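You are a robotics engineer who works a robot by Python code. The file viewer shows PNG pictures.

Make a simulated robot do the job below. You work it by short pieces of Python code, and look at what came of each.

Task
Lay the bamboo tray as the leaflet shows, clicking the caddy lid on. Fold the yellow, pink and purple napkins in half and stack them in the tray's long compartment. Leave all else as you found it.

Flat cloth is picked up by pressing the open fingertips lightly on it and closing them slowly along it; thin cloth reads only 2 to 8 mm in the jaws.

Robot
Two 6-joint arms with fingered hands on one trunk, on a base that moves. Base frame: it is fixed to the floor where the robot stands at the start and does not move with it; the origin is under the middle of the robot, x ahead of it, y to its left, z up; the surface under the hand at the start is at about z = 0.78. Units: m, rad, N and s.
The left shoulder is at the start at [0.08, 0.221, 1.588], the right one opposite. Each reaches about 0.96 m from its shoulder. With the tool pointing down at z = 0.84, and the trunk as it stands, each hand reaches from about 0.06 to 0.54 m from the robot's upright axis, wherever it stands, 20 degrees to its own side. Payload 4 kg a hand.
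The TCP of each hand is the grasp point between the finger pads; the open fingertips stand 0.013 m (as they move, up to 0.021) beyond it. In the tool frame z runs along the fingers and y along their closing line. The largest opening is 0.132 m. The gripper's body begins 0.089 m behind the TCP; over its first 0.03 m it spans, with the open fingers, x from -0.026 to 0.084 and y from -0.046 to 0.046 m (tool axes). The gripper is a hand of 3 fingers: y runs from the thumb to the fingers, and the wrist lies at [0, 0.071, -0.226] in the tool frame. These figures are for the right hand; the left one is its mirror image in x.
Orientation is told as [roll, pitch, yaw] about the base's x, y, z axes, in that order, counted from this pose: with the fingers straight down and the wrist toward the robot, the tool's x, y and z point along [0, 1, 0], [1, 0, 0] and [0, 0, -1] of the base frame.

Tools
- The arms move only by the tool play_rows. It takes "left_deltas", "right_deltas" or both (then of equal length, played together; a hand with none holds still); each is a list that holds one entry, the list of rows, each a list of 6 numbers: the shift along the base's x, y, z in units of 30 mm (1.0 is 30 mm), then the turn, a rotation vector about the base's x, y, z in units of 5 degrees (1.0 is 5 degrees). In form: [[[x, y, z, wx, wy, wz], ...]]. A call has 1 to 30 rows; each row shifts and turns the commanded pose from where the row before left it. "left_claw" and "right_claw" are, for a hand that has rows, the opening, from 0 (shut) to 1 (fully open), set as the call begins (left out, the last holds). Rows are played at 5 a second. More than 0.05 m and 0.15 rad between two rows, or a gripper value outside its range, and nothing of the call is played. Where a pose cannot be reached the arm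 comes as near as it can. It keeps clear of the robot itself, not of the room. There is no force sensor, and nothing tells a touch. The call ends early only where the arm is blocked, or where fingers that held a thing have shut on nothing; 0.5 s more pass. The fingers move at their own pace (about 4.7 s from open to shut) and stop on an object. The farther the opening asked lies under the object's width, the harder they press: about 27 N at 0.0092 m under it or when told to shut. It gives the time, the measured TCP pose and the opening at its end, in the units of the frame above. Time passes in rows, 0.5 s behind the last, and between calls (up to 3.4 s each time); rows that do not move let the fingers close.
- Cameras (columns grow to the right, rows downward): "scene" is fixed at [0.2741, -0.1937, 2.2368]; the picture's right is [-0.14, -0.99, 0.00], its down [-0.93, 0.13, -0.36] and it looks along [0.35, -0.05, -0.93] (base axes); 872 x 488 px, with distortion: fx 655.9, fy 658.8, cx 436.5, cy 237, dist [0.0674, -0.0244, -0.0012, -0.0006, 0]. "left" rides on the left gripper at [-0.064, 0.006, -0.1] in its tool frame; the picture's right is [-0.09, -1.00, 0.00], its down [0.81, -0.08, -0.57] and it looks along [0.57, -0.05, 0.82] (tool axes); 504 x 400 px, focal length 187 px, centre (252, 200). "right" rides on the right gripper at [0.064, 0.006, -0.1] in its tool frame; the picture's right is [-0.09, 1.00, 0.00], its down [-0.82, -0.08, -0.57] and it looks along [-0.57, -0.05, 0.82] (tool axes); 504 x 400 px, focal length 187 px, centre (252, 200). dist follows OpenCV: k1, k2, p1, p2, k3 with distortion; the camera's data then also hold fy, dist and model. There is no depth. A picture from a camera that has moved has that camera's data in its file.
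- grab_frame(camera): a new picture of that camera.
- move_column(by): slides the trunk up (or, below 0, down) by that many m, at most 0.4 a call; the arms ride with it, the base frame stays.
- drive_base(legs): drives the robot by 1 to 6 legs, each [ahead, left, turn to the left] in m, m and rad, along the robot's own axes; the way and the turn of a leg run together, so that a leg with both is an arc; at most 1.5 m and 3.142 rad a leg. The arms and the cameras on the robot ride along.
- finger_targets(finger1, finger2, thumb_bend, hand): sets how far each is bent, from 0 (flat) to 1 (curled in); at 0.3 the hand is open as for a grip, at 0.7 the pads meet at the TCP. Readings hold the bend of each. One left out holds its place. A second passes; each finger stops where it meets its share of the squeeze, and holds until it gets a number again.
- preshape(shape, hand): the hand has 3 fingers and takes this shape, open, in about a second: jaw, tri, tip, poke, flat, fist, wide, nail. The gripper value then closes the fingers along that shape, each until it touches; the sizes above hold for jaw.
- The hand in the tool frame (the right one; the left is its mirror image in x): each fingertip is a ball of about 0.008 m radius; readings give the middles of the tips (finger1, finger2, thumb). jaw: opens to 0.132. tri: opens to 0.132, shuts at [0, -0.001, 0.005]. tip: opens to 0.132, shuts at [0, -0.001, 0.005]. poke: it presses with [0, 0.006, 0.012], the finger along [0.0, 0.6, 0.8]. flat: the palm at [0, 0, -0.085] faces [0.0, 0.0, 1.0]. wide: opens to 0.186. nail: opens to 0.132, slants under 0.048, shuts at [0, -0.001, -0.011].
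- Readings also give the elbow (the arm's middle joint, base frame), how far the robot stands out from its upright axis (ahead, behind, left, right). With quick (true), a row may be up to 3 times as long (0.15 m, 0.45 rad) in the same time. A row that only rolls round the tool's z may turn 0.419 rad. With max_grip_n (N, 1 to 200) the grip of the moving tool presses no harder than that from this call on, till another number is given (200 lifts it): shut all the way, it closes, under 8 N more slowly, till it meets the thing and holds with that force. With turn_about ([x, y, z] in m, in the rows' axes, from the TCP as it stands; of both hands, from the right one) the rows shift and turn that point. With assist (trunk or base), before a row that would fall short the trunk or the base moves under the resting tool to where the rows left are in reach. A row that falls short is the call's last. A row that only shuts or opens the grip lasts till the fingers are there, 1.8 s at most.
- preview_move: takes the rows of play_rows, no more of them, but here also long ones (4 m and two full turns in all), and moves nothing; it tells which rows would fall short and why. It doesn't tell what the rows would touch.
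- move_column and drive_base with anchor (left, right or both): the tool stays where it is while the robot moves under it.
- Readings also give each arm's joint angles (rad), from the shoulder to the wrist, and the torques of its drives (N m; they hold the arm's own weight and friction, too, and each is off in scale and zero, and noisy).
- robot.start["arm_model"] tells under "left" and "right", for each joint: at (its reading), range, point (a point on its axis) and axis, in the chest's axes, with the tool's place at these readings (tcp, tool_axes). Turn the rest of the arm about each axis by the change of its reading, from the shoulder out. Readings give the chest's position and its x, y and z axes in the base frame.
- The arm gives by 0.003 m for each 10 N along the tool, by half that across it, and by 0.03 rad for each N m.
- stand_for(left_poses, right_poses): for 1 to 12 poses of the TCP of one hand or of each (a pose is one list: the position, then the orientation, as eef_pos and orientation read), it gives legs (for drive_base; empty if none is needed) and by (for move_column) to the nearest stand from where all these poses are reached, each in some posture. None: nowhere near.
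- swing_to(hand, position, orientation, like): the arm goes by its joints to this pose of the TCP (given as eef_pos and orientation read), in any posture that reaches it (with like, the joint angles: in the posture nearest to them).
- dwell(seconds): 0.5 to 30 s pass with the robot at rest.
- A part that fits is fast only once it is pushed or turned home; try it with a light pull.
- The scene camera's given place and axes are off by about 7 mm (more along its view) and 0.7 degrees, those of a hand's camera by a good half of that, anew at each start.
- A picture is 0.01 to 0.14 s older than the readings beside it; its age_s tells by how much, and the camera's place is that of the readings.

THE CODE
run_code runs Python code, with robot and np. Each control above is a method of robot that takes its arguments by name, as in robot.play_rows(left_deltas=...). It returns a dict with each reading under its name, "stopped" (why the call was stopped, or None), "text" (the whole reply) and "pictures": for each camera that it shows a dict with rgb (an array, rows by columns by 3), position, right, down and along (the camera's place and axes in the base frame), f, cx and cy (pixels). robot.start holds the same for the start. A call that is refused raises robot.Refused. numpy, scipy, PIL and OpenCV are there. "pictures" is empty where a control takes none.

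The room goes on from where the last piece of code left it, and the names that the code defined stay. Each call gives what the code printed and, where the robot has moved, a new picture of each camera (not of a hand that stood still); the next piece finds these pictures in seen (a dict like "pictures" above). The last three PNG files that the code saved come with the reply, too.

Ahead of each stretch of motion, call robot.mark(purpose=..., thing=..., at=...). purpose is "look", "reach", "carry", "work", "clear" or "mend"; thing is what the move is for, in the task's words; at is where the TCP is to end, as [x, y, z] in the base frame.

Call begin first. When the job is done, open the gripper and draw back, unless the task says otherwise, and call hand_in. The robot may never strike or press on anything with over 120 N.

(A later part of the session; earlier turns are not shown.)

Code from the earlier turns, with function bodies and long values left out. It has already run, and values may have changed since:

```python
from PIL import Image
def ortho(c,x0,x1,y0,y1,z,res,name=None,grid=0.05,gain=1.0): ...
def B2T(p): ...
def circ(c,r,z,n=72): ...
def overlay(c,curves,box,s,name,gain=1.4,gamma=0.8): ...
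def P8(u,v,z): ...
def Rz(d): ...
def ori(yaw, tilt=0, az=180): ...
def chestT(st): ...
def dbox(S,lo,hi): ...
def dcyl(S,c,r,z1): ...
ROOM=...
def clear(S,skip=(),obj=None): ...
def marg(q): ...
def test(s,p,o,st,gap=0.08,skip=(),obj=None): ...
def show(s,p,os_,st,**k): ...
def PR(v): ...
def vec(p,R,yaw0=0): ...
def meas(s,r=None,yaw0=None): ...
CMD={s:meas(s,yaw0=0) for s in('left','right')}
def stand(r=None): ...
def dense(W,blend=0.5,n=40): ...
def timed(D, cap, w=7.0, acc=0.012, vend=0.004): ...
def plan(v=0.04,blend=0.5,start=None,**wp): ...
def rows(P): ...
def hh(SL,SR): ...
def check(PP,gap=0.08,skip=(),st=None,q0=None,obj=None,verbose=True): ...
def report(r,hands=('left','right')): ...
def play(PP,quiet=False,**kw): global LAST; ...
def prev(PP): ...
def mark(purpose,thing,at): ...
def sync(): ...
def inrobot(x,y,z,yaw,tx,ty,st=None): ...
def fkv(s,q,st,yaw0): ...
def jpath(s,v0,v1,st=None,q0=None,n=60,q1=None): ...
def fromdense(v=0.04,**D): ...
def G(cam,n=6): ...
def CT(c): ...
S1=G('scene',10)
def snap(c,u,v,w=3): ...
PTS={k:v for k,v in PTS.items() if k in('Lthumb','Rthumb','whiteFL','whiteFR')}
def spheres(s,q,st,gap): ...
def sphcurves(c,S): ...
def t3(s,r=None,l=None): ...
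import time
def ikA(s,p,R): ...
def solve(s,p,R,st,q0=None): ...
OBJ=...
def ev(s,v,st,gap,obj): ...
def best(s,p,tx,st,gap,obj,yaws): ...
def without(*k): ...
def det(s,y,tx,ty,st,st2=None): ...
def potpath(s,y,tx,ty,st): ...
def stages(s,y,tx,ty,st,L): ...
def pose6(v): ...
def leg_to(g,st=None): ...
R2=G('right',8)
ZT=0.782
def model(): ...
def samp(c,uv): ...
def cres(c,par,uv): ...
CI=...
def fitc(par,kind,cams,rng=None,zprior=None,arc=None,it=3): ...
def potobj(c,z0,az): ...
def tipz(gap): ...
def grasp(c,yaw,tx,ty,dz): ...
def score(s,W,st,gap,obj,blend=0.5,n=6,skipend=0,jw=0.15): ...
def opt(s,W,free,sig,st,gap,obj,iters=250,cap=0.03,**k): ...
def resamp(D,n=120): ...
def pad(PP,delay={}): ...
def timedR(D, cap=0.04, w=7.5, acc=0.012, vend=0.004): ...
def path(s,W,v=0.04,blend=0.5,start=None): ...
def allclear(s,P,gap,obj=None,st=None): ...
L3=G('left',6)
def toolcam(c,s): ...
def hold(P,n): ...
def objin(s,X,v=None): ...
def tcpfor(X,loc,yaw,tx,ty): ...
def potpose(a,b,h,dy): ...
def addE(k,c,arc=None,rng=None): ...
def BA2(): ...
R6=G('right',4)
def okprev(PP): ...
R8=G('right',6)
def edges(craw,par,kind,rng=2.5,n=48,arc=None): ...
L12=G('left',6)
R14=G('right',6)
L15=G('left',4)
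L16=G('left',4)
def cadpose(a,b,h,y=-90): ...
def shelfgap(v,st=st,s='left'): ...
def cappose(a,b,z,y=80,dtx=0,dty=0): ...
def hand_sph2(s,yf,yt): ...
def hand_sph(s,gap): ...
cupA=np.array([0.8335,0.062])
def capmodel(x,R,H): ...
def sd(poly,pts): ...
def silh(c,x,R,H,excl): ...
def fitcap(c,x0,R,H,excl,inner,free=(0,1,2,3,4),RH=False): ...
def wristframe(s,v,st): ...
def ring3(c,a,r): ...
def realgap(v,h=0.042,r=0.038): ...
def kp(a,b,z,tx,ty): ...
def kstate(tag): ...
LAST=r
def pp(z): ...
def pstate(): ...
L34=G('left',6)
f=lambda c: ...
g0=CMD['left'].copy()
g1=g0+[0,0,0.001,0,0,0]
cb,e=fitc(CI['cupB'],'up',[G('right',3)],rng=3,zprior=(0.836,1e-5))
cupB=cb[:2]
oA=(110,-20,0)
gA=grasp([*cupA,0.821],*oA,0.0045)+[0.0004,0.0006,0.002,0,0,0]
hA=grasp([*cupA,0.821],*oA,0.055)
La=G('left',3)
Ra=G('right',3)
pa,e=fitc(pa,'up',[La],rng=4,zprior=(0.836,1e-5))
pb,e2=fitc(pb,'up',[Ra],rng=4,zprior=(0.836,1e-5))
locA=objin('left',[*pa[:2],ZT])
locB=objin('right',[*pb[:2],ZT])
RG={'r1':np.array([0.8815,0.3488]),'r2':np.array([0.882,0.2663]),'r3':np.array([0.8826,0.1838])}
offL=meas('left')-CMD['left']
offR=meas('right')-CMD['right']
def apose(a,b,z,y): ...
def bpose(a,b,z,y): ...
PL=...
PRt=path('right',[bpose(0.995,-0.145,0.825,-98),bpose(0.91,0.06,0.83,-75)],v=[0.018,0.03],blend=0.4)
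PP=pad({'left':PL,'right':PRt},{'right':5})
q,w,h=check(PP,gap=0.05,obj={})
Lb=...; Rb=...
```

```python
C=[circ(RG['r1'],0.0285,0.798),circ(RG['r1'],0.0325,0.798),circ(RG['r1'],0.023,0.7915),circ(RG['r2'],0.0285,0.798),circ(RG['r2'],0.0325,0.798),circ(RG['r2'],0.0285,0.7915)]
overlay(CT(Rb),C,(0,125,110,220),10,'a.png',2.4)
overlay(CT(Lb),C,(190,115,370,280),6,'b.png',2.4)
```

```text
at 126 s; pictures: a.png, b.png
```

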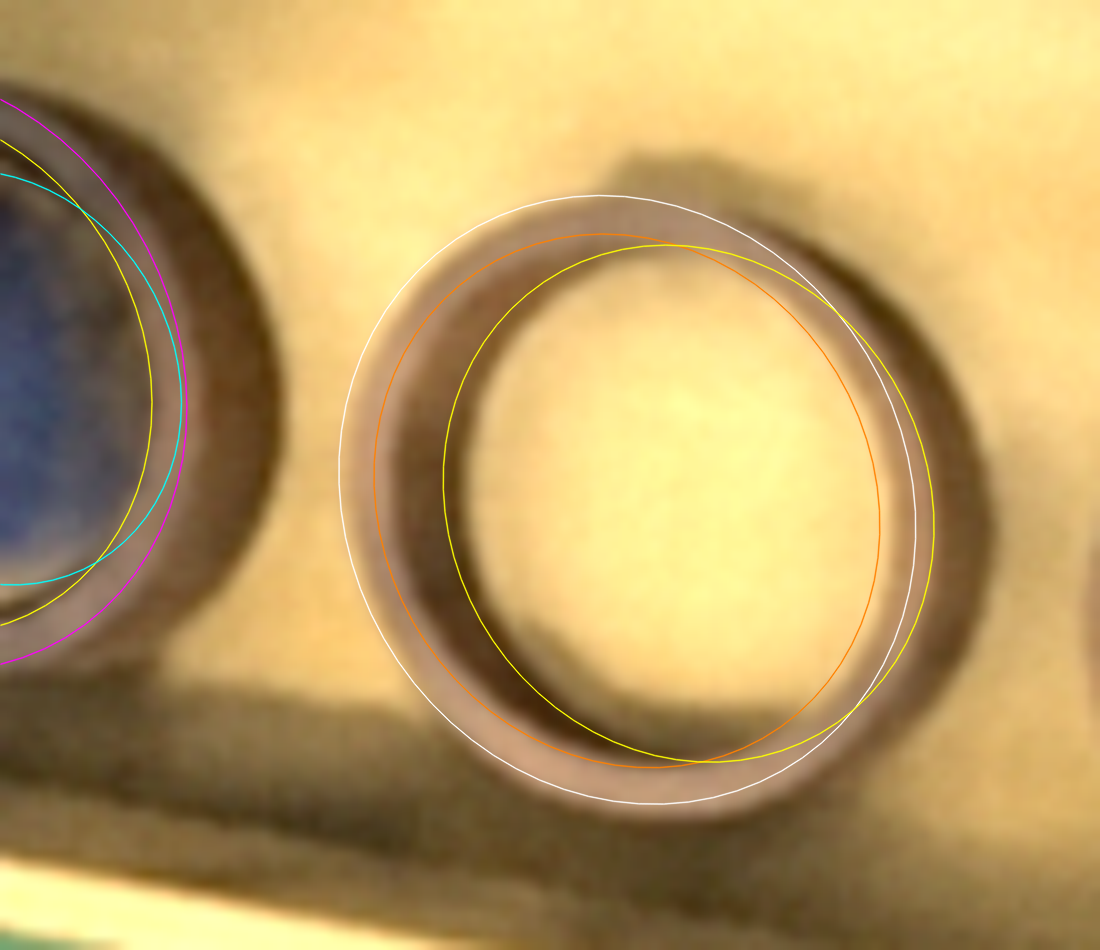

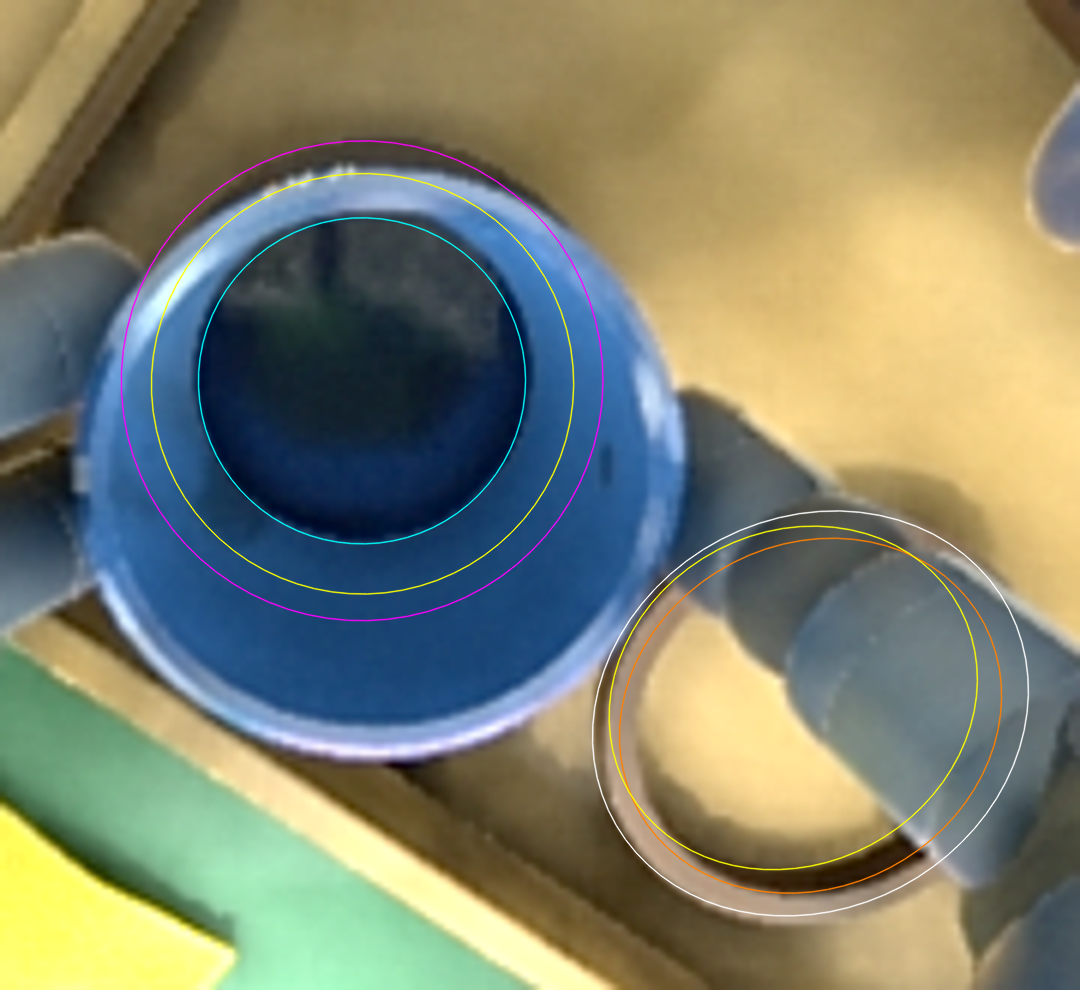

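```python
RG['r2']=np.array([0.8815,0.2652]); RG['r3']=np.array([0.8822,0.1828])
OBJN=dict(OBJ); OBJN.pop('cupC')
for k in RG: OBJN[k]=(RG[k],0.029,0.846)
Image.fromarray(np.hstack([ortho(CT(c),0.81,1.15,0.37,0.61,0.81,0.0004,grid=0.02,gain=g) for c,g in((L3,2.2),(S1,1.4))])).save('a.png')
def clearN(S):
    out={k:dbox(S,*v).min() for k,v in ROOM.items()}
    out['table']=dbox(S[15:],[0.51,-2,0.7],[1.2,0.6,0.82]).min()
    for k,v in OBJN.items(): out[k]=dcyl(S,np.array(v[0]),v[1],v[2]).min()
    k=min(out,key=out.get); return out[k],k
def ev2(vl,vr,st,gap=0.004):
    S={};m=9;why=''
    for s,v in(('left',vl),('right',vr)):
        q,e=solve(s,*PR(v),st)
        if e>0: return -1,s+' ik'
        S[s]=spheres(s,q,st,gap); c=clearN(S[s])
        if c[0]<m: m,why=c[0],s+' '+c[1]
        if marg(q)*0.15<m: m,why=marg(q)*0.15,s+' joint'
    h=hh(S['left'],S['right'])
    return (h,'hands') if h<m else (m,why)
def hp(a,b,z,yaw,fw,side):
    # wrist leans by fw toward the robot (-a) and by side toward the right (-b)
    t=Rz(yaw).T@np.array([side,-fw,0]); return np.array([a,b,z,yaw,t[0],t[1]])
import itertools
t0=time.time(); res={}
for name,F,yl,yr in[('R far +90+90','right',90,90),('L far -90-90','left',-90,-90),('R far, out','right',90,-90),('L far, out','left',90,-90)]:
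    o=[]
    for st_ in itertools.product((0.38,0.44,0.5),(0.08,0.14,0.2),(-15,0,15,30,45),(1.33,1.41,1.49)):
        bst=(-2,)
        for fF,fN in((3,10),(12,18)):
            sc_=[]
            for b,z,opts in((0.55,0.925,((25,25),(25,5),(5,25),(35,35))),(0.435,0.82,((0,0),(15,0),(0,15),(15,15)))):
                x=[]
                for sF,sN in opts:
                    vF=hp(1.068,b,z,yl if F=='left' else yr,fF,sF); vN=hp(0.888,b,z,yr if F=='left' else yl,fN,sN)
                    x.append(ev2(*((vF,vN) if F=='left' else (vN,vF)),st_)+((sF,sN),))
                sc_.append(max(x))
                if sc_[-1][0]<0: break
            bst=max(bst,(round(float(min(s[0] for s in sc_)),3),st_,(fF,fN),[(round(float(s[0]),3),)+s[1:] for s in sc_]))
        o.append(bst)
    o.sort(reverse=True); res[name]=o; print(name)
    for x in o[:5]: print('   ',x)
print(time.time()-t0)
```

```text
R far +90+90
    (0.012, (0.5, 0.2, 45, 1.49), (12, 18), [(0.025, 'left leftwall', (35, 35)), (0.012, 'left r1', (15, 0))])
    (0.012, (0.5, 0.2, 45, 1.41), (12, 18), [(0.022, 'right joint', (35, 35)), (0.012, 'left r1', (15, 0))])
    (0.012, (0.5, 0.2, 30, 1.49), (12, 18), [(0.025, 'left leftwall', (35, 35)), (0.012, 'left r1', (15, 0))])
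    (0.012, (0.5, 0.2, 30, 1.41), (12, 18), [(0.025, 'left leftwall', (35, 35)), (0.012, 'left r1', (15, 0))])
    (0.012, (0.5, 0.2, 15, 1.41), (12, 18), [(0.025, 'left leftwall', (35, 35)), (0.012, 'left r1', (15, 0))])
L far -90-90
    (-0.0, (0.44, 0.2, 15, 1.49), (3, 10), [(-0.0, 'hands', (25, 25))])
    (-0.001, (0.5, 0.14, 45, 1.41), (12, 18), [(-0.001, 'hands', (35, 35))])
    (-0.001, (0.44, 0.14, 15, 1.49), (12, 18), [(-0.001, 'hands', (35, 35))])
    (-0.002, (0.38, 0.2, 0, 1.49), (3, 10), [(-0.002, 'hands', (25, 25))])
    (-0.003, (0.44, 0.14, 30, 1.41), (12, 18), [(-0.003, 'hands', (35, 35))])
R far, out
    (0.012, (0.5, 0.2, 45, 1.49), (12, 18), [(0.014, 'left leftwall', (25, 25)), (0.012, 'left r1', (15, 0))])
    (0.012, (0.5, 0.2, 45, 1.41), (12, 18), [(0.014, 'left leftwall', (25, 25)), (0.012, 'left r1', (15, 0))])
    (0.012, (0.5, 0.2, 45, 1.33), (12, 18), [(0.014, 'right back', (35, 35)), (0.012, 'left r1', (15, 0))])
    (0.012, (0.5, 0.2, 30, 1.49), (12, 18), [(0.014, 'left leftwall', (25, 25)), (0.012, 'left r1', (15, 0))])
    (0.012, (0.5, 0.2, 30, 1.41), (12, 18), [(0.014, 'left leftwall', (25, 25)), (0.012, 'left r1', (15, 0))])
L far, out
    (0.011, (0.5, 0.2, 45, 1.41), (12, 18), [(0.014, 'left back', (35, 35)), (0.011, 'right r1', (15, 0))])
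    (0.011, (0.44, 0.2, 30, 1.41), (12, 18), [(0.014, 'left back', (35, 35)), (0.011, 'right r1', (15, 0))])
    (0.01, (0.5, 0.2, 30, 1.49), (12, 18), [(0.014, 'left back', (35, 35)), (0.01, 'right r1', (15, 0))])
    (0.01, (0.5, 0.2, 30, 1.41), (12, 18), [(0.011, 'hands', (35, 35)), (0.01, 'right r1', (0, 0))])
    (0.01, (0.5, 0.2, 15, 1.49), (12, 18), [(0.014, 'left back', (35, 35)), (0.01, 'right r1', (15, 0))])
7.362709283828735
at 126 s; pictures: a.png
```

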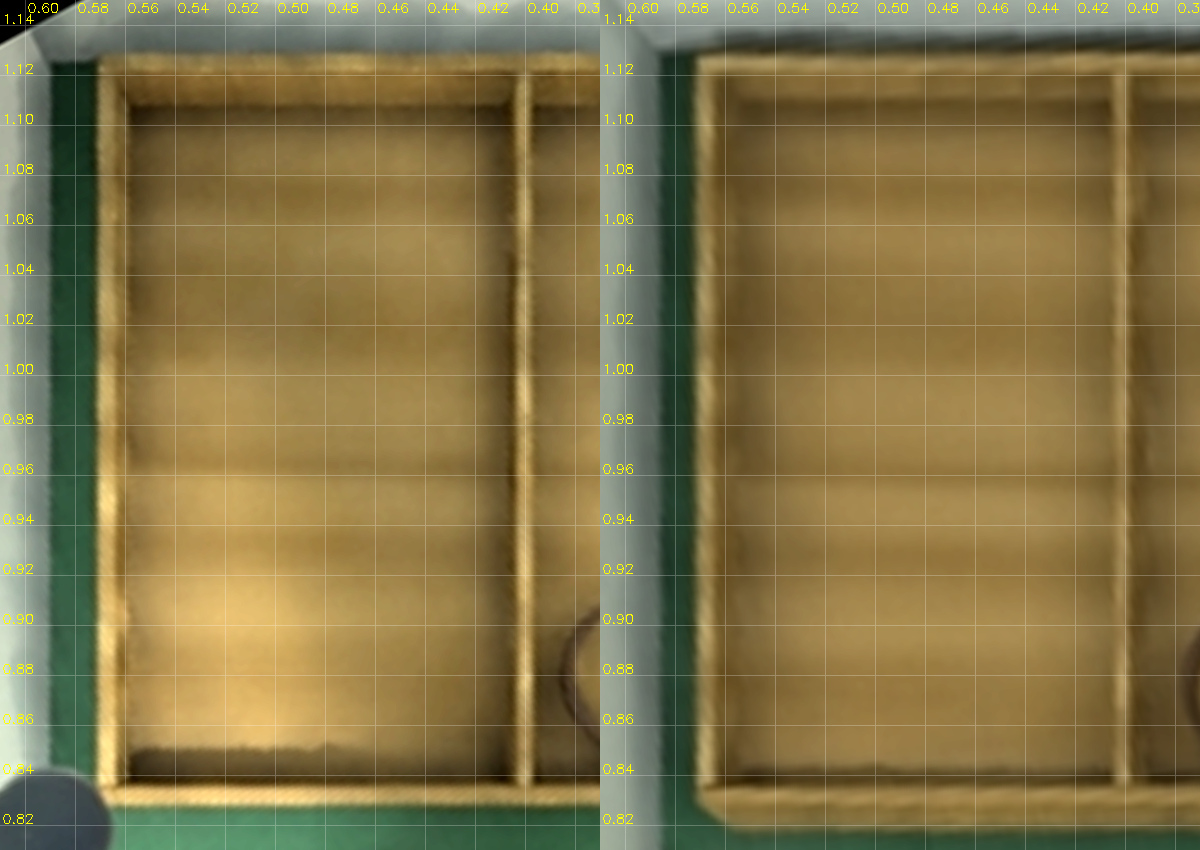

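```python
def evq(s,v,st,gap=0.004):
    q,e=solve(s,*PR(v),st)
    if e>0: return None
    S=spheres(s,q,st,gap); c=clearN(S); m=marg(q)*0.15
    return (min(c[0],m),c[1] if c[0]<m else 'joint',S,q)
def pairbest(Ls,Rs):
    b=(-1,'ik')
    for l,vl in Ls:
        for r_,vr in Rs:
            m=min(l[0],r_[0])
            if m<=b[0]: continue
            h=hh(l[2],r_[2]); x=min(m,h)
            if x>b[0]: b=(round(float(x),3),'hands' if h<m else ('L '+l[1] if l[0]<r_[0] else 'R '+r_[1]),vl,vr)
    return b
def cands(s,a,b,z,yaw,fws,sides,st,gap=0.004):
    o=[(evq(s,hp(a,b,z,yaw,f,sd_),st,gap),(f,sd_)) for f in fws for sd_ in sides]; return sorted([x for x in o if x[0] is not None and x[0][0]>0],key=lambda x:-x[0][0])
t0=time.time(); res={}
for name,F,yl,yr in[('R far +90+90','right',90,90),('R far, out','right',90,-90),('L far, out','left',90,-90)]:
    o=[]
    for st_ in itertools.product((0.40,0.46),(0.1,0.15,0.2),(0,15,30,45),(1.35,1.42,1.49)):
        sc_=[]
        for b,z,sides in((0.545,0.925,(10,22,34)),(0.44,0.82,(-10,0,12))):
            aL,aR=(1.065,0.89) if F=='left' else (0.89,1.065)
            sc_.append(pairbest(cands('left',aL,b,z,yl,(5,15),sides,st_),cands('right',aR,b,z,yr,(5,15),sides,st_)))
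            if sc_[-1][0]<0: break
        o.append((min(s[0] for s in sc_)+0.2*sc_[0][0],st_,sc_))
    o.sort(reverse=True); print(name)
    for x in o[:7]: print('   ',x[1:])
print(time.time()-t0)
```

```text
R far +90+90
    ((0.46, 0.2, 45, 1.49), [(0.022, 'hands', (15, 34), (5, 34)), (0.015, 'L r1', (15, 0), (15, 0))])
    ((0.46, 0.2, 45, 1.42), [(0.022, 'hands', (15, 34), (5, 34)), (0.015, 'L r1', (15, 0), (15, 12))])
    ((0.46, 0.2, 30, 1.49), [(0.022, 'hands', (15, 34), (5, 34)), (0.015, 'L r1', (15, 0), (15, 12))])
    ((0.46, 0.2, 30, 1.42), [(0.022, 'hands', (15, 34), (5, 34)), (0.015, 'L r1', (15, 0), (15, 0))])
    ((0.46, 0.2, 15, 1.42), [(0.022, 'hands', (15, 34), (5, 34)), (0.015, 'L r1', (15, 0), (15, 12))])
    ((0.46, 0.15, 45, 1.49), [(0.022, 'hands', (15, 34), (5, 34)), (0.015, 'L r1', (15, 0), (15, 12))])
    ((0.46, 0.15, 45, 1.42), [(0.022, 'hands', (15, 34), (5, 34)), (0.015, 'L r1', (15, 0), (15, 12))])
R far, out
    ((0.46, 0.2, 45, 1.49), [(0.023, 'R back', (5, 34), (15, 34)), (0.016, 'L r1', (5, 0), (15, 0))])
    ((0.46, 0.2, 45, 1.42), [(0.023, 'R back', (5, 34), (15, 34)), (0.016, 'L r1', (5, 0), (15, 0))])
    ((0.46, 0.2, 30, 1.49), [(0.023, 'R back', (5, 34), (15, 34)), (0.016, 'L r1', (5, 0), (15, 0))])
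    ((0.46, 0.2, 30, 1.42), [(0.023, 'R back', (15, 34), (15, 34)), (0.016, 'L r1', (5, 0), (15, 0))])
    ((0.46, 0.2, 15, 1.49), [(0.023, 'R back', (5, 34), (15, 34)), (0.016, 'L r1', (5, 0), (15, 0))])
    ((0.46, 0.2, 15, 1.42), [(0.023, 'R back', (15, 34), (15, 34)), (0.016, 'L r1', (5, 0), (15, 0))])
    ((0.46, 0.2, 0, 1.42), [(0.023, 'R back', (15, 34), (15, 34)), (0.016, 'L r1', (5, 0), (15, 0))])
L far, out
    ((0.46, 0.1, 15, 1.49), [(0.023, 'hands', (15, 34), (15, 34)), (0.023, 'R r1', (15, 0), (15, -10))])
    ((0.46, 0.2, 15, 1.49), [(0.024, 'L back', (15, 34), (15, 34)), (0.019, 'hands', (15, 0), (15, -10))])
    ((0.46, 0.15, 15, 1.49), [(0.024, 'L back', (15, 34), (15, 34)), (0.017, 'hands', (15, 0), (15, -10))])
    ((0.46, 0.2, 30, 1.42), [(0.024, 'L back', (15, 34), (15, 34)), (0.015, 'R r1', (15, 0), (5, 0))])
    ((0.4, 0.2, 15, 1.42), [(0.024, 'L back', (15, 34), (15, 34)), (0.015, 'R r1', (15, 0), (5, 0))])
    ((0.4, 0.2, 0, 1.49), [(0.024, 'L back', (15, 34), (15, 34)), (0.015, 'R r1', (15, 0), (5, 0))])
    ((0.46, 0.15, 30, 1.42), [(0.021, 'hands', (15, 34), (15, 34)), (0.015, 'R r1', (15, 0), (5, 0))])
3.840935468673706
at 126 s; pictures: none, as the robot has not moved
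```

```python
report(LAST)
NAP={k:np.array([B2T(PTS[k+c]['X'])[:2] for c in('FL','FR','BR','BL')]) for k in('yel','pin','pur')}
for k in NAP: print(k,NAP[k].round(4).tolist())
t0=time.time()
for F in('left','right'):
  for k,b in(('yel',0.435),('pin',0.15),('pur',-0.134)):
    o=[]
    for st_ in itertools.product((0.1,0.18,0.26,0.34,0.42),(0.0,0.1,0.18),(-30,-15,0,15,30),(1.45,1.52,1.588)):
        aL,aR=(0.754,0.58) if F=='left' else (0.58,0.754)
        x=pairbest(cands('left',aL,b,0.797,90,(0,),(0,),st_,0.04),cands('right',aR,b,0.797,-90,(0,),(0,),st_,0.04))
        if x[0]>0: o.append((x[0],st_,x[1]))
    o.sort(reverse=True); print(F,k,len(o),o[:4],'\n     nearest',sorted([x for x in o if x[0]>0.02],key=lambda x:-x[1][0])[:5])
print(time.time()-t0)
```

```text
left T [  0.8792   0.3471   0.8358 122.015  -20.3973   0.    ] d [-0.0015 -0.0007  0.0001  0.015  -0.3973  0.    ] gap 0.0472 q [ 0.14 -0.3   2.1   0.53 -1.24  1.84]
right T [  0.907    0.0606   0.8729 -74.9721  30.0228   0.24  ] d [ 0.0003 -0.0013  0.      0.0279  0.0228  0.24  ] gap 0.048 q [-0.24 -0.15  2.04  0.72 -1.43  1.42]
t 125.8 stopped None stand [ 0.429  0.109 -0.025  1.375]
yel [[0.5417, 0.5651], [0.5381, 0.3162], [0.7904, 0.3088], [0.7943, 0.5566]]
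pin [[0.5418, 0.2792], [0.5383, 0.03], [0.7901, 0.0242], [0.7932, 0.2726]]
pur [[0.5433, -0.0064], [0.5391, -0.2549], [0.7906, -0.2608], [0.796, -0.013]]
left yel 24 [(0.037, (0.42, 0.18, 0, 1.588), 'L leftwall'), (0.037, (0.34, 0.18, 0, 1.588), 'L leftwall'), (0.037, (0.26, 0.1, 15, 1.52), 'L leftwall'), (0.036, (0.34, 0.18, 15, 1.588), 'L leftwall')] 
     nearest [(0.037, (0.42, 0.18, 0, 1.588), 'L leftwall'), (0.037, (0.34, 0.18, 0, 1.588), 'L leftwall'), (0.036, (0.34, 0.18, 15, 1.588), 'L leftwall'), (0.029, (0.34, 0.18, 15, 1.52), 'hands'), (0.024, (0.34, 0.18, 30, 1.52), 'R joint')]
left pin 140 [(0.05, (0.42, 0.18, 15, 1.588), 'hands'), (0.05, (0.42, 0.18, 15, 1.52), 'hands'), (0.05, (0.42, 0.18, 15, 1.45), 'hands'), (0.05, (0.42, 0.18, 0, 1.588), 'hands')] 
     nearest [(0.05, (0.42, 0.18, 15, 1.588), 'hands'), (0.05, (0.42, 0.18, 15, 1.52), 'hands'), (0.05, (0.42, 0.18, 15, 1.45), 'hands'), (0.05, (0.42, 0.18, 0, 1.588), 'hands'), (0.05, (0.42, 0.18, 0, 1.52), 'hands')]
left pur 77 [(0.051, (0.42, 0.1, -30, 1.588), 'hands'), (0.051, (0.42, 0.0, -30, 1.588), 'hands'), (0.05, (0.42, 0.18, -30, 1.588), 'hands'), (0.05, (0.42, 0.1, -15, 1.588), 'hands')] 
     nearest [(0.051, (0.42, 0.1, -30, 1.588), 'hands'), (0.051, (0.42, 0.0, -30, 1.588), 'hands'), (0.05, (0.42, 0.18, -30, 1.588), 'hands'), (0.05, (0.42, 0.1, -15, 1.588), 'hands'), (0.05, (0.42, 0.1, -15, 1.52), 'hands')]
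right yel 29 [(0.038, (0.42, 0.1, 30, 1.588), 'L leftwall'), (0.037, (0.42, 0.18, 30, 1.588), 'L leftwall'), (0.037, (0.42, 0.18, 15, 1.588), 'L leftwall'), (0.037, (0.42, 0.18, 0, 1.52), 'L joint')] 
     nearest [(0.038, (0.42, 0.1, 30, 1.588), 'L leftwall'), (0.037, (0.42, 0.18, 30, 1.588), 'L leftwall'), (0.037, (0.42, 0.18, 15, 1.588), 'L leftwall'), (0.037, (0.42, 0.18, 0, 1.52), 'L joint'), (0.036, (0.42, 0.18, 15, 1.52), 'L leftwall')]
right pin 120 [(0.05, (0.42, 0.18, 30, 1.588), 'hands'), (0.05, (0.42, 0.18, 15, 1.588), 'hands'), (0.05, (0.42, 0.1, 30, 1.588), 'hands'), (0.05, (0.42, 0.1, 30, 1.52), 'hands')] 
     nearest [(0.05, (0.42, 0.18, 30, 1.588), 'hands'), (0.05, (0.42, 0.18, 15, 1.588), 'hands'), (0.05, (0.42, 0.1, 30, 1.588), 'hands'), (0.05, (0.42, 0.1, 30, 1.52), 'hands'), (0.05, (0.42, 0.1, 30, 1.45), 'hands')]
right pur 75 [(0.05, (0.42, 0.0, 30, 1.588), 'hands'), (0.05, (0.42, 0.0, 15, 1.588), 'hands'), (0.05, (0.42, 0.0, 15, 1.52), 'hands'), (0.05, (0.42, 0.0, 0, 1.588), 'hands')] 
     nearest [(0.05, (0.42, 0.0, 30, 1.588), 'hands'), (0.05, (0.42, 0.0, 15, 1.588), 'hands'), (0.05, (0.42, 0.0, 15, 1.52), 'hands'), (0.05, (0.42, 0.0, 0, 1.588), 'hands'), (0.049, (0.42, 0.1, 0, 1.588), 'hands')]
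2.2400829792022705
at 126 s; pictures: none, as the robot has not moved
```

```python
OBJ['r1']=(RG['r1'],0.029,0.846)
g0=CMD['left'].copy(); g1=g0+[0,0,0.0025,0,0,0]; w1=g1.copy(); w1[:3]-=PR(g0)[1][:,2]*0.055
parkL=np.array([0.87,0.455,0.92,108,-22,-8])
PL=path('left',[w1,parkL],v=[0.016,0.035],start=g1,blend=0.35); PL=np.vstack([g0,g1,g1,g1,PL]); allclear('left',PL[3:],0.07)
offR=meas('right')-CMD['right']; offR[3:]=0
yb=-52
PRt=path('right',[bpose(*RG['r2'],0.83,yb),bpose(*RG['r2'],0.806,yb),bpose(*RG['r2'],0.7903,yb)],v=[0.035,0.012,0.005],blend=[0.3,0.5]); allclear('right',PRt,0.05); allclear('right',PRt[-1:],0.066)
Xb=np.array([PR(v)[0]+PR(v)[1]@locB for v in PRt+offR]); print(Xb.round(3))
PP=pad({'left':PL,'right':PRt},{'right':6}); q,w,h=check(PP,gap={'left':0.07,'right':0.05},obj={})
if max(x['err'] for x in w.values())<0.001 and h>0.03 and okprev(PP):
    mark('carry','cup',PRt[-1]); r=play(PP,left_claw=0.52)
    v=meas('right'); print(PR(v)[0]+PR(v)[1]@locB)
```

```text
left rows 10 jmarg 0.23 {'r1': 0.007, 'tray': 0.015, 'handle2': 0.03, 'top': 0.039, 'handle': 0.045}
right rows 14 jmarg 0.53 {'tray': 0.021, 'r1': 0.023, 'top': 0.032}
right rows 0 jmarg 0.69 {'tray': 0.017, 'r1': 0.019, 'top': 0.032}
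[[0.91  0.06  0.831]
 [0.909 0.07  0.831]
 [0.906 0.09  0.831]
 [0.902 0.12  0.83 ]
 [0.897 0.154 0.83 ]
 [0.892 0.187 0.83 ]
 [0.888 0.22  0.83 ]
 [0.885 0.243 0.829]
 [0.883 0.256 0.827]
 [0.882 0.265 0.823]
 [0.881 0.265 0.811]
 [0.882 0.265 0.805]
 [0.882 0.265 0.8  ]
 [0.882 0.265 0.795]
 [0.882 0.265 0.79 ]]
left rows 20 err 0.0001 marg 0.23 dq 0.11 clear 0.074 ('leftwall', 13) q [ 0.47 -0.14  2.23  0.62 -1.78  1.51]
right rows 20 err 0.0002 marg 0.53 dq 0.07 clear 0.079 ('table', 20) q [-0.66  0.08  1.67  0.73 -1.31  1.34]
hand-hand 0.096
left T [  0.8688   0.4552   0.9183 107.8727 -22.1477  -7.9913] d [-0.0012  0.0002 -0.0017 -0.1273 -0.1477  0.0087] gap 0.068 q [ 0.48 -0.15  2.24  0.63 -1.78  1.5 ]
right T [  0.88     0.2655   0.8338 -51.9613  30.3094  -0.1201] d [ 0.0017 -0.0003  0.0012  0.0387  0.3094 -0.1201] gap 0.048 q [-0.66  0.08  1.67  0.73 -1.31  1.34]
t 130.1 stopped None stand [ 0.43   0.109 -0.025  1.375]
[0.8831 0.2663 0.7915]
at 130 s; pictures: scene, right, left
```

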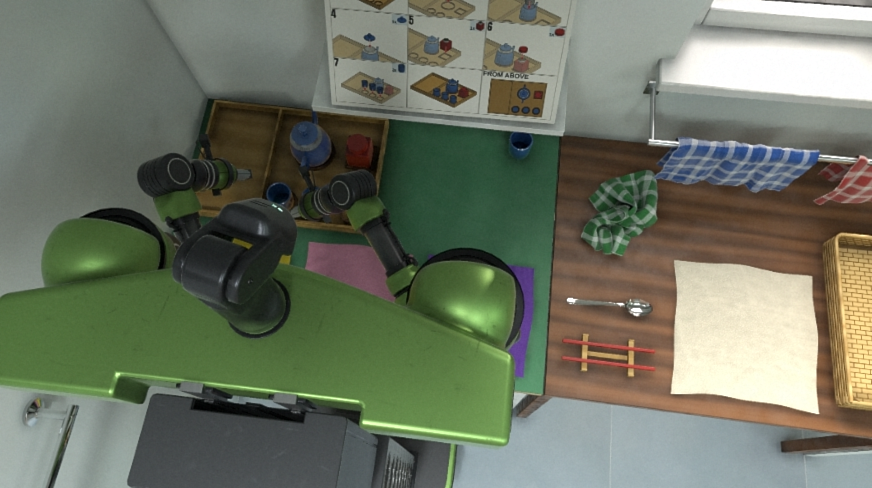

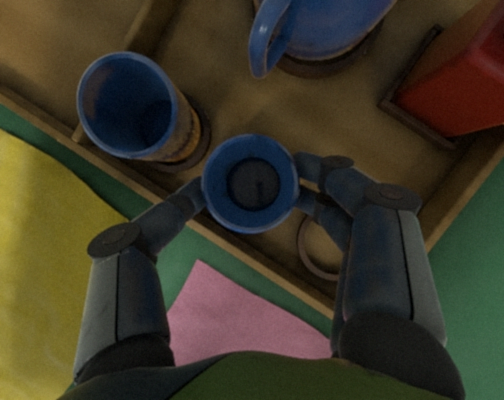

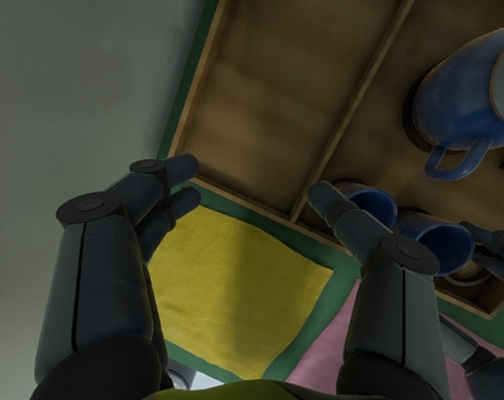

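```python
OBJ['r2']=(RG['r2'],0.029,0.846)
cc_,e=fitc(CI['cupC'],'up',[R14,R2,R8],rng=3,zprior=(0.836,1e-4)); print(cc_,e); cupC=cc_[:2]
g0=CMD['right'].copy(); g1=g0+[0,0,0.001,0,0,0]; w1=g1.copy(); w1[:3]-=PR(g0)[1][:,2]*0.055
gCc=grasp([*cupC,0.821],-108,30,0,0.0045)+[-0.0005,0.001,0.0005,0,0,0]; hCc=grasp([*cupC,0.821],-108,32,0,0.06)
PRt=path('right',[w1,[0.90,0.03,0.885,-80,34,0],hCc,gCc],v=[0.016,0.04,0.04,0.013],start=g1,blend=[0.35,0.5,0.4]); PRt=np.vstack([g0,g1,g1,g1,PRt]); allclear('right',PRt[3:],0.072)
q,w,h=check({'right':PRt},gap=0.072,obj={})
if w['right']['err']<0.001 and w['right']['clear'][0]>0.018 and okprev({'right':PRt}):
    mark('reach','cup',gCc); r=play({'right':PRt},right_claw=0.545)
    pc_,e=fitc(cc_,'up',[G('right',3)],rng=4,zprior=(0.836,1e-5)); print(pc_,e)
    if np.hypot(*(pc_[:2]-cupC))<0.004 and not r['stopped']:
        r=play({'right':hold(CMD['right'][None],4)},right_claw=0.0,max_grip_n=12)
```

```text
[ 1.0935 -0.201   0.8355  0.0246] [(29, 0.18), (48, 0.2), (48, 0.4)]
right rows 24 jmarg 0.48 {'r2': 0.006, 'cupC': 0.007, 'tray': 0.017, 'r1': 0.018, 'shelf': 0.025, 'top': 0.025, 'back': 0.033}
right rows 27 err 0.0002 marg 0.48 dq 0.10 clear 0.025 ('shelf', 21) q [ 0.26  0.24  1.44  0.72 -1.23  1.34]
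hand-hand 0.099
right T [   1.0923   -0.2       0.8249 -108.0011   30.0802    0.12  ] d [ 0.0014 -0.0007 -0.0005 -0.0011  0.0802  0.12  ] gap 0.0712 q [ 0.26  0.24  1.44  0.72 -1.22  1.34]
t 136.2 stopped None stand [ 0.43   0.109 -0.025  1.375]
[ 1.0932 -0.2018  0.836   0.0248] [(48, 0.11)]
right T [   1.0923   -0.1999    0.8249 -108.0011   30.0802    0.12  ] d [ 0.0014 -0.0006 -0.0005 -0.0011  0.0802  0.12  ] gap 0.0472 q [ 0.26  0.24  1.45  0.72 -1.22  1.34]
t 138.2 stopped None stand [ 0.43   0.109 -0.025  1.375]
at 138 s; pictures: scene, right
```

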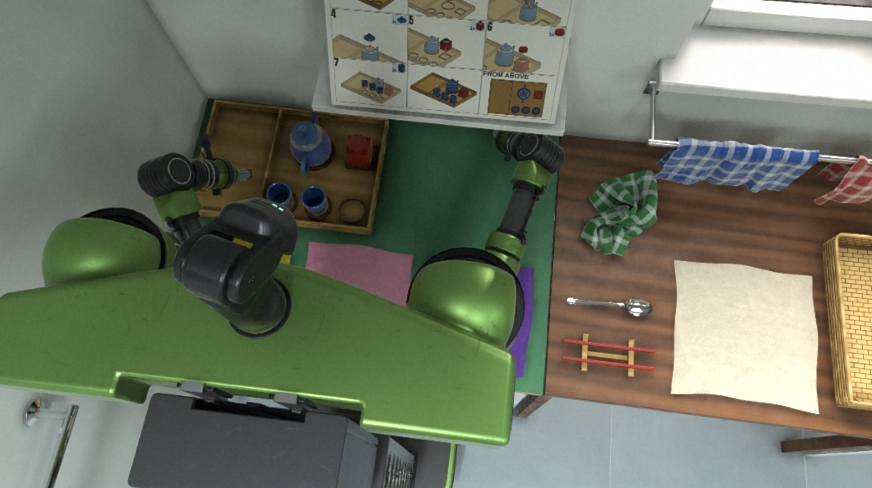

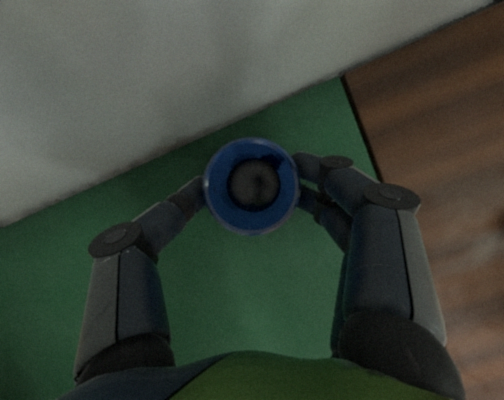

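```python
pc_,e=fitc(pc_,'up',[G('right',3)],rng=4,zprior=(0.836,1e-5)); print(pc_,e)
locB=objin('right',[*pc_[:2],ZT]); OBJ.pop('cupC'); offR=meas('right')-CMD['right']; offR[3:]=0; offR[1]=0
PRt=path('right',[bpose(1.085,-0.198,0.797,-108),bpose(0.96,-0.08,0.815,-92),bpose(0.895,0.09,0.832,-62),bpose(*RG['r3'],0.83,yb),bpose(*RG['r3'],0.806,yb),bpose(*RG['r3'],0.7905,yb)],v=[0.01,0.035,0.04,0.03,0.012,0.005],blend=[0.5,0.5,0.5,0.35,0.5]); allclear('right',PRt,0.05)
Xb=np.array([PR(v)[0]+PR(v)[1]@locB for v in PRt+offR]); print(Xb[(Xb[:,1]>0.06)&(Xb[:,1]<0.18)].round(3))
q,w,h=check({'right':PRt},gap=0.05,obj={})
if w['right']['err']<0.001 and w['right']['clear'][0]>0.018 and okprev({'right':PRt}):
    mark('carry','cup',PRt[-1]); r=play({'right':PRt})
    v=meas('right'); print(PR(v)[0]+PR(v)[1]@locB)
```

```text
[ 1.0928 -0.2016  0.836   0.0249] [(47, 0.11)]
right rows 23 jmarg 0.46 {'tray': 0.01, 'r2': 0.021, 'top': 0.025, 'back': 0.035, 'shelf': 0.043}
[[0.906 0.067 0.829]
 [0.897 0.096 0.83 ]
 [0.891 0.125 0.831]
 [0.886 0.153 0.831]
 [0.884 0.172 0.829]]
right rows 23 err 0.0002 marg 0.46 dq 0.08 clear 0.035 ('back', 0) q [-0.48 -0.04  1.81  0.79 -1.45  1.23]
hand-hand 0.172
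right T [  0.8803   0.1835   0.8346 -51.882   30.0801   0.2401] d [0.0012 0.0001 0.0007 0.118  0.0801 0.2401] gap 0.0472 q [-0.48 -0.04  1.8   0.79 -1.45  1.22]
t 143.2 stopped None stand [ 0.43   0.109 -0.025  1.375]
[0.8819 0.183  0.7917]
at 143 s; pictures: scene, right
```

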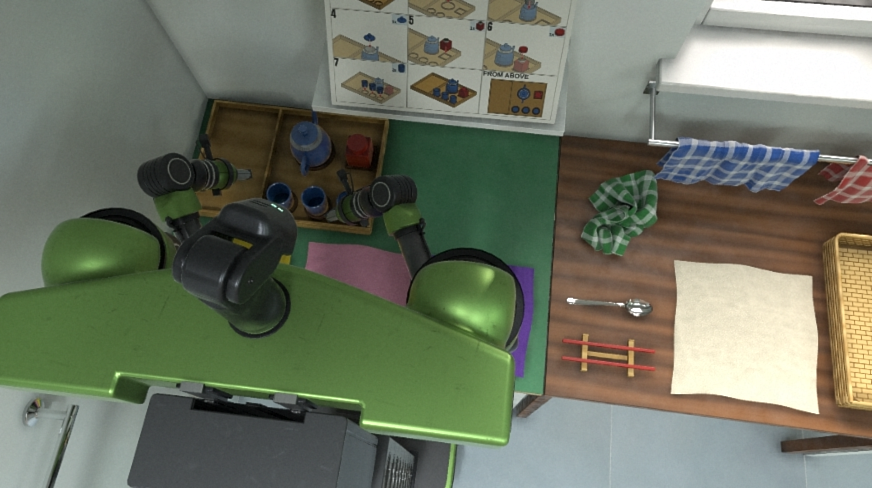

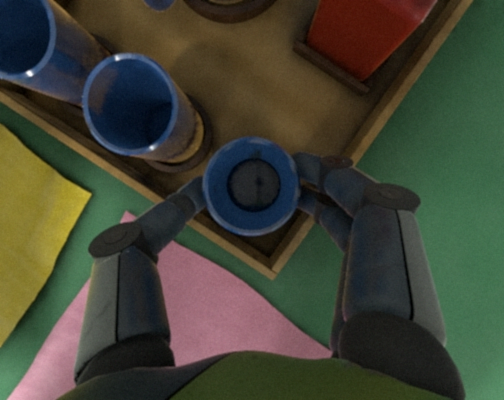

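```python
OBJ['r3']=(RG['r3'],0.029,0.846); OBJN=dict(OBJ)
def place_score(st_):
    sc_=[]
    for b,z,sides in((0.545,0.925,(22,34)),(0.44,0.82,(-8,0))):
        sc_.append(pairbest(cands('left',1.065,b,z,90,(8,15,22),sides,st_),cands('right',0.89,b,z,-90,(8,15,22),sides,st_)))
        if sc_[-1][0]<0: break
    return sc_
def pick_score(b,st_):
    o=[pairbest(cands('left',0.754,b,z,90,(0,),(0,),st_,0.04),cands('right',0.58,b,z,-90,(0,),(0,),st_,0.04)) for z in(0.797,)]
    return o[0][:2]
t0=time.time(); o=[]
for st_ in itertools.product((0.34,0.38,0.42,0.46),(0.08,0.12,0.16,0.2),(-15,0,8,15,25),(1.46,1.5,1.53,1.56,1.588)):
    P=place_score(st_); p=min(x[0] for x in P)
    pk=[pick_score(b,st_) for b in(0.435,0.15,-0.134)]
    o.append((st_,p,pk,P))
allv=sorted(o,key=lambda x:-min(x[1],*[k[0] for k in x[2]]))
for x in allv[:5]: print(x)
print('yellow+place'); 
for x in sorted(o,key=lambda x:-min(x[1],x[2][0][0]))[:6]: print(x)
print('pink+purple+place')
for x in sorted(o,key=lambda x:-min(x[1],x[2][1][0],x[2][2][0]))[:6]: print(x)
print(time.time()-t0)
```

```text
((0.46, 0.2, -15, 1.5), 0.014, [(-0.005, 'hands'), (0.05, 'hands'), (0.012, 'R joint')], [(0.017, 'hands', (15, 34), (8, 34)), (0.014, 'R r1', (15, 0), (8, 0))])
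((0.46, 0.16, 0, 1.5), 0.014, [(-0.007, 'hands'), (0.05, 'hands'), (-0.007, 'hands')], [(0.022, 'hands', (15, 34), (8, 34)), (0.014, 'R r1', (15, 0), (8, 0))])
((0.46, 0.16, 0, 1.53), 0.013, [(0.006, 'R joint'), (0.05, 'hands'), (-0.008, 'hands')], [(0.024, 'L back', (15, 34), (15, 34)), (0.013, 'R r1', (22, 0), (15, 0))])
((0.46, 0.2, 0, 1.5), 0.014, [(0.005, 'R joint'), (0.05, 'hands'), (-0.008, 'hands')], [(0.024, 'L back', (15, 34), (15, 34)), (0.014, 'R r1', (15, 0), (8, 0))])
((0.42, 0.16, 0, 1.5), 0.013, [(-0.009, 'hands'), (0.05, 'hands'), (0.016, 'R joint')], [(0.024, 'L back', (15, 34), (15, 34)), (0.013, 'R r1', (15, 0), (15, 0))])
yellow+place
((0.42, 0.2, 0, 1.53), 0.021, [(0.022, 'hands'), (0.05, 'hands'), (-1, 'ik')], [(0.024, 'L back', (15, 34), (15, 34)), (0.021, 'R r1', (15, 0), (22, -8))])
((0.46, 0.2, 0, 1.56), 0.013, [(0.013, 'R joint'), (0.05, 'hands'), (-1, 'ik')], [(0.024, 'L back', (15, 34), (15, 34)), (0.013, 'R r1', (15, 0), (15, 0))])
((0.42, 0.2, 8, 1.5), 0.022, [(0.012, 'R joint'), (0.05, 'hands'), (-1, 'ik')], [(0.024, 'L back', (15, 34), (15, 34)), (0.022, 'R r1', (15, 0), (15, -8))])
((0.38, 0.2, 8, 1.46), 0.021, [(0.009, 'hands'), (0.05, 'hands'), (-1, 'ik')], [(0.024, 'L back', (15, 34), (15, 34)), (0.021, 'R r1', (22, 0), (22, -8))])
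((0.38, 0.2, 0, 1.5), 0.021, [(0.008, 'hands'), (0.05, 'hands'), (-1, 'ik')], [(0.024, 'L back', (15, 34), (15, 34)), (0.021, 'R r1', (22, 0), (22, -8))])
((0.46, 0.2, 0, 1.53), 0.021, [(0.008, 'R joint'), (0.05, 'hands'), (-1, 'ik')], [(0.024, 'L back', (15, 34), (15, 34)), (0.021, 'R r1', (15, 0), (22, -8))])
pink+purple+place
((0.38, 0.12, 8, 1.46), 0.021, [(-0.033, 'hands'), (0.05, 'hands'), (0.013, 'R joint')], [(0.024, 'L back', (15, 34), (15, 34)), (0.021, 'R r1', (22, 0), (22, -8))])
((0.42, 0.08, 8, 1.46), 0.013, [(-0.041, 'hands'), (0.032, 'R joint'), (0.021, 'R joint')], [(0.013, 'L leftwall', (15, 22), (22, 34)), (0.013, 'R r1', (15, 0), (15, 0))])
((0.42, 0.16, 0, 1.5), 0.013, [(-0.009, 'hands'), (0.05, 'hands'), (0.016, 'R joint')], [(0.024, 'L back', (15, 34), (15, 34)), (0.013, 'R r1', (15, 0), (15, 0))])
((0.42, 0.2, -15, 1.5), 0.012, [(-0.015, 'hands'), (0.05, 'hands'), (0.018, 'R joint')], [(0.02, 'hands', (15, 34), (15, 34)), (0.012, 'R r1', (15, 0), (22, 0))])
((0.46, 0.12, 0, 1.5), 0.012, [(-0.021, 'hands'), (0.036, 'R joint'), (0.016, 'hands')], [(0.013, 'L leftwall', (15, 22), (22, 34)), (0.012, 'R r1', (15, 0), (22, 0))])
((0.46, 0.2, -15, 1.5), 0.014, [(-0.005, 'hands'), (0.05, 'hands'), (0.012, 'R joint')], [(0.017, 'hands', (15, 34), (8, 34)), (0.014, 'R r1', (15, 0), (8, 0))])
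7.600558757781982
at 143 s; pictures: none, as the robot has not moved
```

```python
def evfull(vl,vr,st_,gap=0.01):
    a=evq('left',vl,st_,gap); b=evq('right',vr,st_,gap)
    if a is None or b is None: return None
    return dict(env=round(min(clearN(a[2])[0],clearN(b[2])[0]),3),jm=round(min(marg(a[3]),marg(b[3])),2),hh=round(hh(a[2],b[2]),3))
def val(e): return -1 if e is None else min(e['env']+0.02,e['jm']*0.12,e['hh']+0.005)
o=[]
for st_ in itertools.product((0.40,0.43,0.46),(0.12,0.15,0.18),(0,8,15),(1.42,1.46,1.5)):
    E=[evfull(hp(1.065,b,z,90,15,sl),hp(0.89,b,z,-90,15,sr),st_) for b,z,sl,sr in((0.545,0.925,33,33),(0.49,0.865,15,15),(0.44,0.82,0,-3))]
    if all(E): o.append((round(min(min(e['jm']*0.1,e['hh']) for e in E),3),st_,E))
o.sort(key=lambda x:-x[0])
for x in o[:6]: print(x)
for zt in(1.46,1.5):
  for k,b in(('yel',0.435),('pin',0.15),('pur',-0.134)):
    o=[]
    for st_ in itertools.product((0.16,0.2,0.24,0.28,0.32),(0.04,0.1,0.15,0.18),(-25,-15,-8,0,8,15),(zt,)):
        E=[evfull(hp(0.754,b,z,90,f,0),hp(0.58,b,z,-90,f,0),st_,0.04) for z,f in((0.797,0),(0.94,10))]
        o.append((round(min(val(e) for e in E),3),st_,E))
    o.sort(key=lambda x:-x[0]); print(k,zt)
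    for x in o[:4]: print('   ',x)
```

```text
(np.float64(0.03), (0.4, 0.18, 0, 1.5), [{'env': np.float64(0.024), 'jm': np.float64(0.62), 'hh': np.float64(0.03)}, {'env': np.float64(0.025), 'jm': np.float64(0.69), 'hh': np.float64(0.032)}, {'env': np.float64(0.016), 'jm': np.float64(0.42), 'hh': np.float64(0.031)}])
(np.float64(0.03), (0.4, 0.18, 8, 1.46), [{'env': np.float64(0.024), 'jm': np.float64(0.57), 'hh': np.float64(0.03)}, {'env': np.float64(0.025), 'jm': np.float64(0.66), 'hh': np.float64(0.032)}, {'env': np.float64(0.016), 'jm': np.float64(0.55), 'hh': np.float64(0.03)}])
(np.float64(0.03), (0.43, 0.15, 8, 1.5), [{'env': np.float64(0.024), 'jm': np.float64(0.63), 'hh': np.float64(0.03)}, {'env': np.float64(0.025), 'jm': np.float64(0.7), 'hh': np.float64(0.032)}, {'env': np.float64(0.016), 'jm': np.float64(0.44), 'hh': np.float64(0.031)}])
(np.float64(0.03), (0.43, 0.18, 8, 1.5), [{'env': np.float64(0.024), 'jm': np.float64(0.63), 'hh': np.float64(0.03)}, {'env': np.float64(0.025), 'jm': np.float64(0.71), 'hh': np.float64(0.032)}, {'env': np.float64(0.016), 'jm': np.float64(0.53), 'hh': np.float64(0.031)}])
(np.float64(0.03), (0.43, 0.18, 15, 1.46), [{'env': np.float64(0.024), 'jm': np.float64(0.56), 'hh': np.float64(0.03)}, {'env': np.float64(0.025), 'jm': np.float64(0.65), 'hh': np.float64(0.032)}, {'env': np.float64(0.016), 'jm': np.float64(0.58), 'hh': np.float64(0.03)}])
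(np.float64(0.03), (0.46, 0.15, 15, 1.5), [{'env': np.float64(0.024), 'jm': np.float64(0.62), 'hh': np.float64(0.03)}, {'env': np.float64(0.025), 'jm': np.float64(0.7), 'hh': np.float64(0.032)}, {'env': np.float64(0.016), 'jm': np.float64(0.48), 'hh': np.float64(0.031)}])
yel 1.46
    (np.float64(0.004), (0.16, 0.18, 8, 1.46), [{'env': np.float64(0.035), 'jm': np.float64(0.57), 'hh': np.float64(0.045)}, {'env': np.float64(-0.008), 'jm': np.float64(0.29), 'hh': np.float64(-0.001)}])
    (np.float64(0.004), (0.2, 0.18, 15, 1.46), [{'env': np.float64(0.029), 'jm': np.float64(0.56), 'hh': np.float64(0.038)}, {'env': np.float64(-0.01), 'jm': np.float64(0.27), 'hh': np.float64(-0.001)}])
    (np.float64(-0.002), (0.2, 0.18, 8, 1.46), [{'env': np.float64(0.017), 'jm': np.float64(0.49), 'hh': np.float64(0.028)}, {'env': np.float64(-0.005), 'jm': np.float64(0.24), 'hh': np.float64(-0.007)}])
    (np.float64(-0.002), (0.24, 0.18, 15, 1.46), [{'env': np.float64(0.012), 'jm': np.float64(0.47), 'hh': np.float64(0.025)}, {'env': np.float64(-0.006), 'jm': np.float64(0.23), 'hh': np.float64(-0.007)}])
pin 1.46
    (np.float64(0.045), (0.16, 0.1, -15, 1.46), [{'env': np.float64(0.053), 'jm': np.float64(0.64), 'hh': np.float64(0.05)}, {'env': np.float64(0.118), 'jm': np.float64(0.43), 'hh': np.float64(0.04)}])
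    (np.float64(0.045), (0.16, 0.1, -8, 1.46), [{'env': np.float64(0.053), 'jm': np.float64(0.69), 'hh': np.float64(0.05)}, {'env': np.float64(0.118), 'jm': np.float64(0.47), 'hh': np.float64(0.04)}])
    (np.float64(0.045), (0.16, 0.1, 0, 1.46), [{'env': np.float64(0.053), 'jm': np.float64(0.75), 'hh': np.float64(0.05)}, {'env': np.float64(0.118), 'jm': np.float64(0.5), 'hh': np.float64(0.04)}])
    (np.float64(0.045), (0.16, 0.1, 8, 1.46), [{'env': np.float64(0.053), 'jm': np.float64(0.54), 'hh': np.float64(0.05)}, {'env': np.float64(0.118), 'jm': np.float64(0.54), 'hh': np.float64(0.04)}])
pur 1.46
    (np.float64(0.036), (0.16, 0.04, -25, 1.46), [{'env': np.float64(0.058), 'jm': np.float64(0.5), 'hh': np.float64(0.05)}, {'env': np.float64(0.136), 'jm': np.float64(0.3), 'hh': np.float64(0.04)}])
    (np.float64(0.036), (0.28, 0.04, -15, 1.46), [{'env': np.float64(0.058), 'jm': np.float64(0.47), 'hh': np.float64(0.05)}, {'env': np.float64(0.136), 'jm': np.float64(0.3), 'hh': np.float64(0.04)}])
    (np.float64(0.036), (0.32, 0.04, -25, 1.46), [{'env': np.float64(0.058), 'jm': np.float64(0.47), 'hh': np.float64(0.05)}, {'env': np.float64(0.136), 'jm': np.float64(0.3), 'hh': np.float64(0.04)}])
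    (np.float64(0.035), (0.16, 0.04, -15, 1.46), [{'env': np.float64(0.058), 'jm': np.float64(0.48), 'hh': np.float64(0.05)}, {'env': np.float64(0.136), 'jm': np.float64(0.29), 'hh': np.float64(0.04)}])
yel 1.5
    (np.float64(0.008), (0.2, 0.18, 8, 1.5), [{'env': np.float64(0.035), 'jm': np.float64(0.63), 'hh': np.float64(0.049)}, {'env': np.float64(0.006), 'jm': np.float64(0.32), 'hh': np.float64(0.003)}])
    (np.float64(0.008), (0.24, 0.18, 15, 1.5), [{'env': np.float64(0.035), 'jm': np.float64(0.6), 'hh': np.float64(0.044)}, {'env': np.float64(0.002), 'jm': np.float64(0.32), 'hh': np.float64(0.003)}])
    (np.float64(0.005), (0.16, 0.18, 0, 1.5), [{'env': np.float64(0.035), 'jm': np.float64(0.48), 'hh': np.float64(0.05)}, {'env': np.float64(0.012), 'jm': np.float64(0.32), 'hh': np.float64(-0.0)}])
    (np.float64(0.002), (0.24, 0.18, 8, 1.5), [{'env': np.float64(0.034), 'jm': np.float64(0.54), 'hh': np.float64(0.033)}, {'env': np.float64(0.006), 'jm': np.float64(0.28), 'hh': np.float64(-0.003)}])
pin 1.5
    (np.float64(0.045), (0.16, 0.04, 0, 1.5), [{'env': np.float64(0.053), 'jm': np.float64(0.62), 'hh': np.float64(0.05)}, {'env': np.float64(0.118), 'jm': np.float64(0.51), 'hh': np.float64(0.04)}])
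    (np.float64(0.045), (0.16, 0.1, -25, 1.5), [{'env': np.float64(0.053), 'jm': np.float64(0.68), 'hh': np.float64(0.05)}, {'env': np.float64(0.118), 'jm': np.float64(0.48), 'hh': np.float64(0.04)}])
    (np.float64(0.045), (0.16, 0.1, -15, 1.5), [{'env': np.float64(0.053), 'jm': np.float64(0.75), 'hh': np.float64(0.05)}, {'env': np.float64(0.118), 'jm': np.float64(0.52), 'hh': np.float64(0.04)}])
    (np.float64(0.045), (0.16, 0.1, -8, 1.5), [{'env': np.float64(0.053), 'jm': np.float64(0.8), 'hh': np.float64(0.05)}, {'env': np.float64(0.118), 'jm': np.float64(0.55), 'hh': np.float64(0.04)}])
pur 1.5
    (np.float64(0.045), (0.16, 0.04, -25, 1.5), [{'env': np.float64(0.058), 'jm': np.float64(0.6), 'hh': np.float64(0.05)}, {'env': np.float64(0.136), 'jm': np.float64(0.39), 'hh': np.float64(0.04)}])
    (np.float64(0.045), (0.2, 0.04, -25, 1.5), [{'env': np.float64(0.058), 'jm': np.float64(0.58), 'hh': np.float64(0.05)}, {'env': np.float64(0.136), 'jm': np.float64(0.38), 'hh': np.float64(0.04)}])
    (np.float64(0.045), (0.24, 0.04, -15, 1.5), [{'env': np.float64(0.058), 'jm': np.float64(0.55), 'hh': np.float64(0.05)}, {'env': np.float64(0.136), 'jm': np.float64(0.38), 'hh': np.float64(0.04)}])
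    (np.float64(0.045), (0.24, 0.04, -8, 1.5), [{'env': np.float64(0.058), 'jm': np.float64(0.55), 'hh': np.float64(0.05)}, {'env': np.float64(0.136), 'jm': np.float64(0.38), 'hh': np.float64(0.04)}])
at 143 s; pictures: none, as the robot has not moved
```

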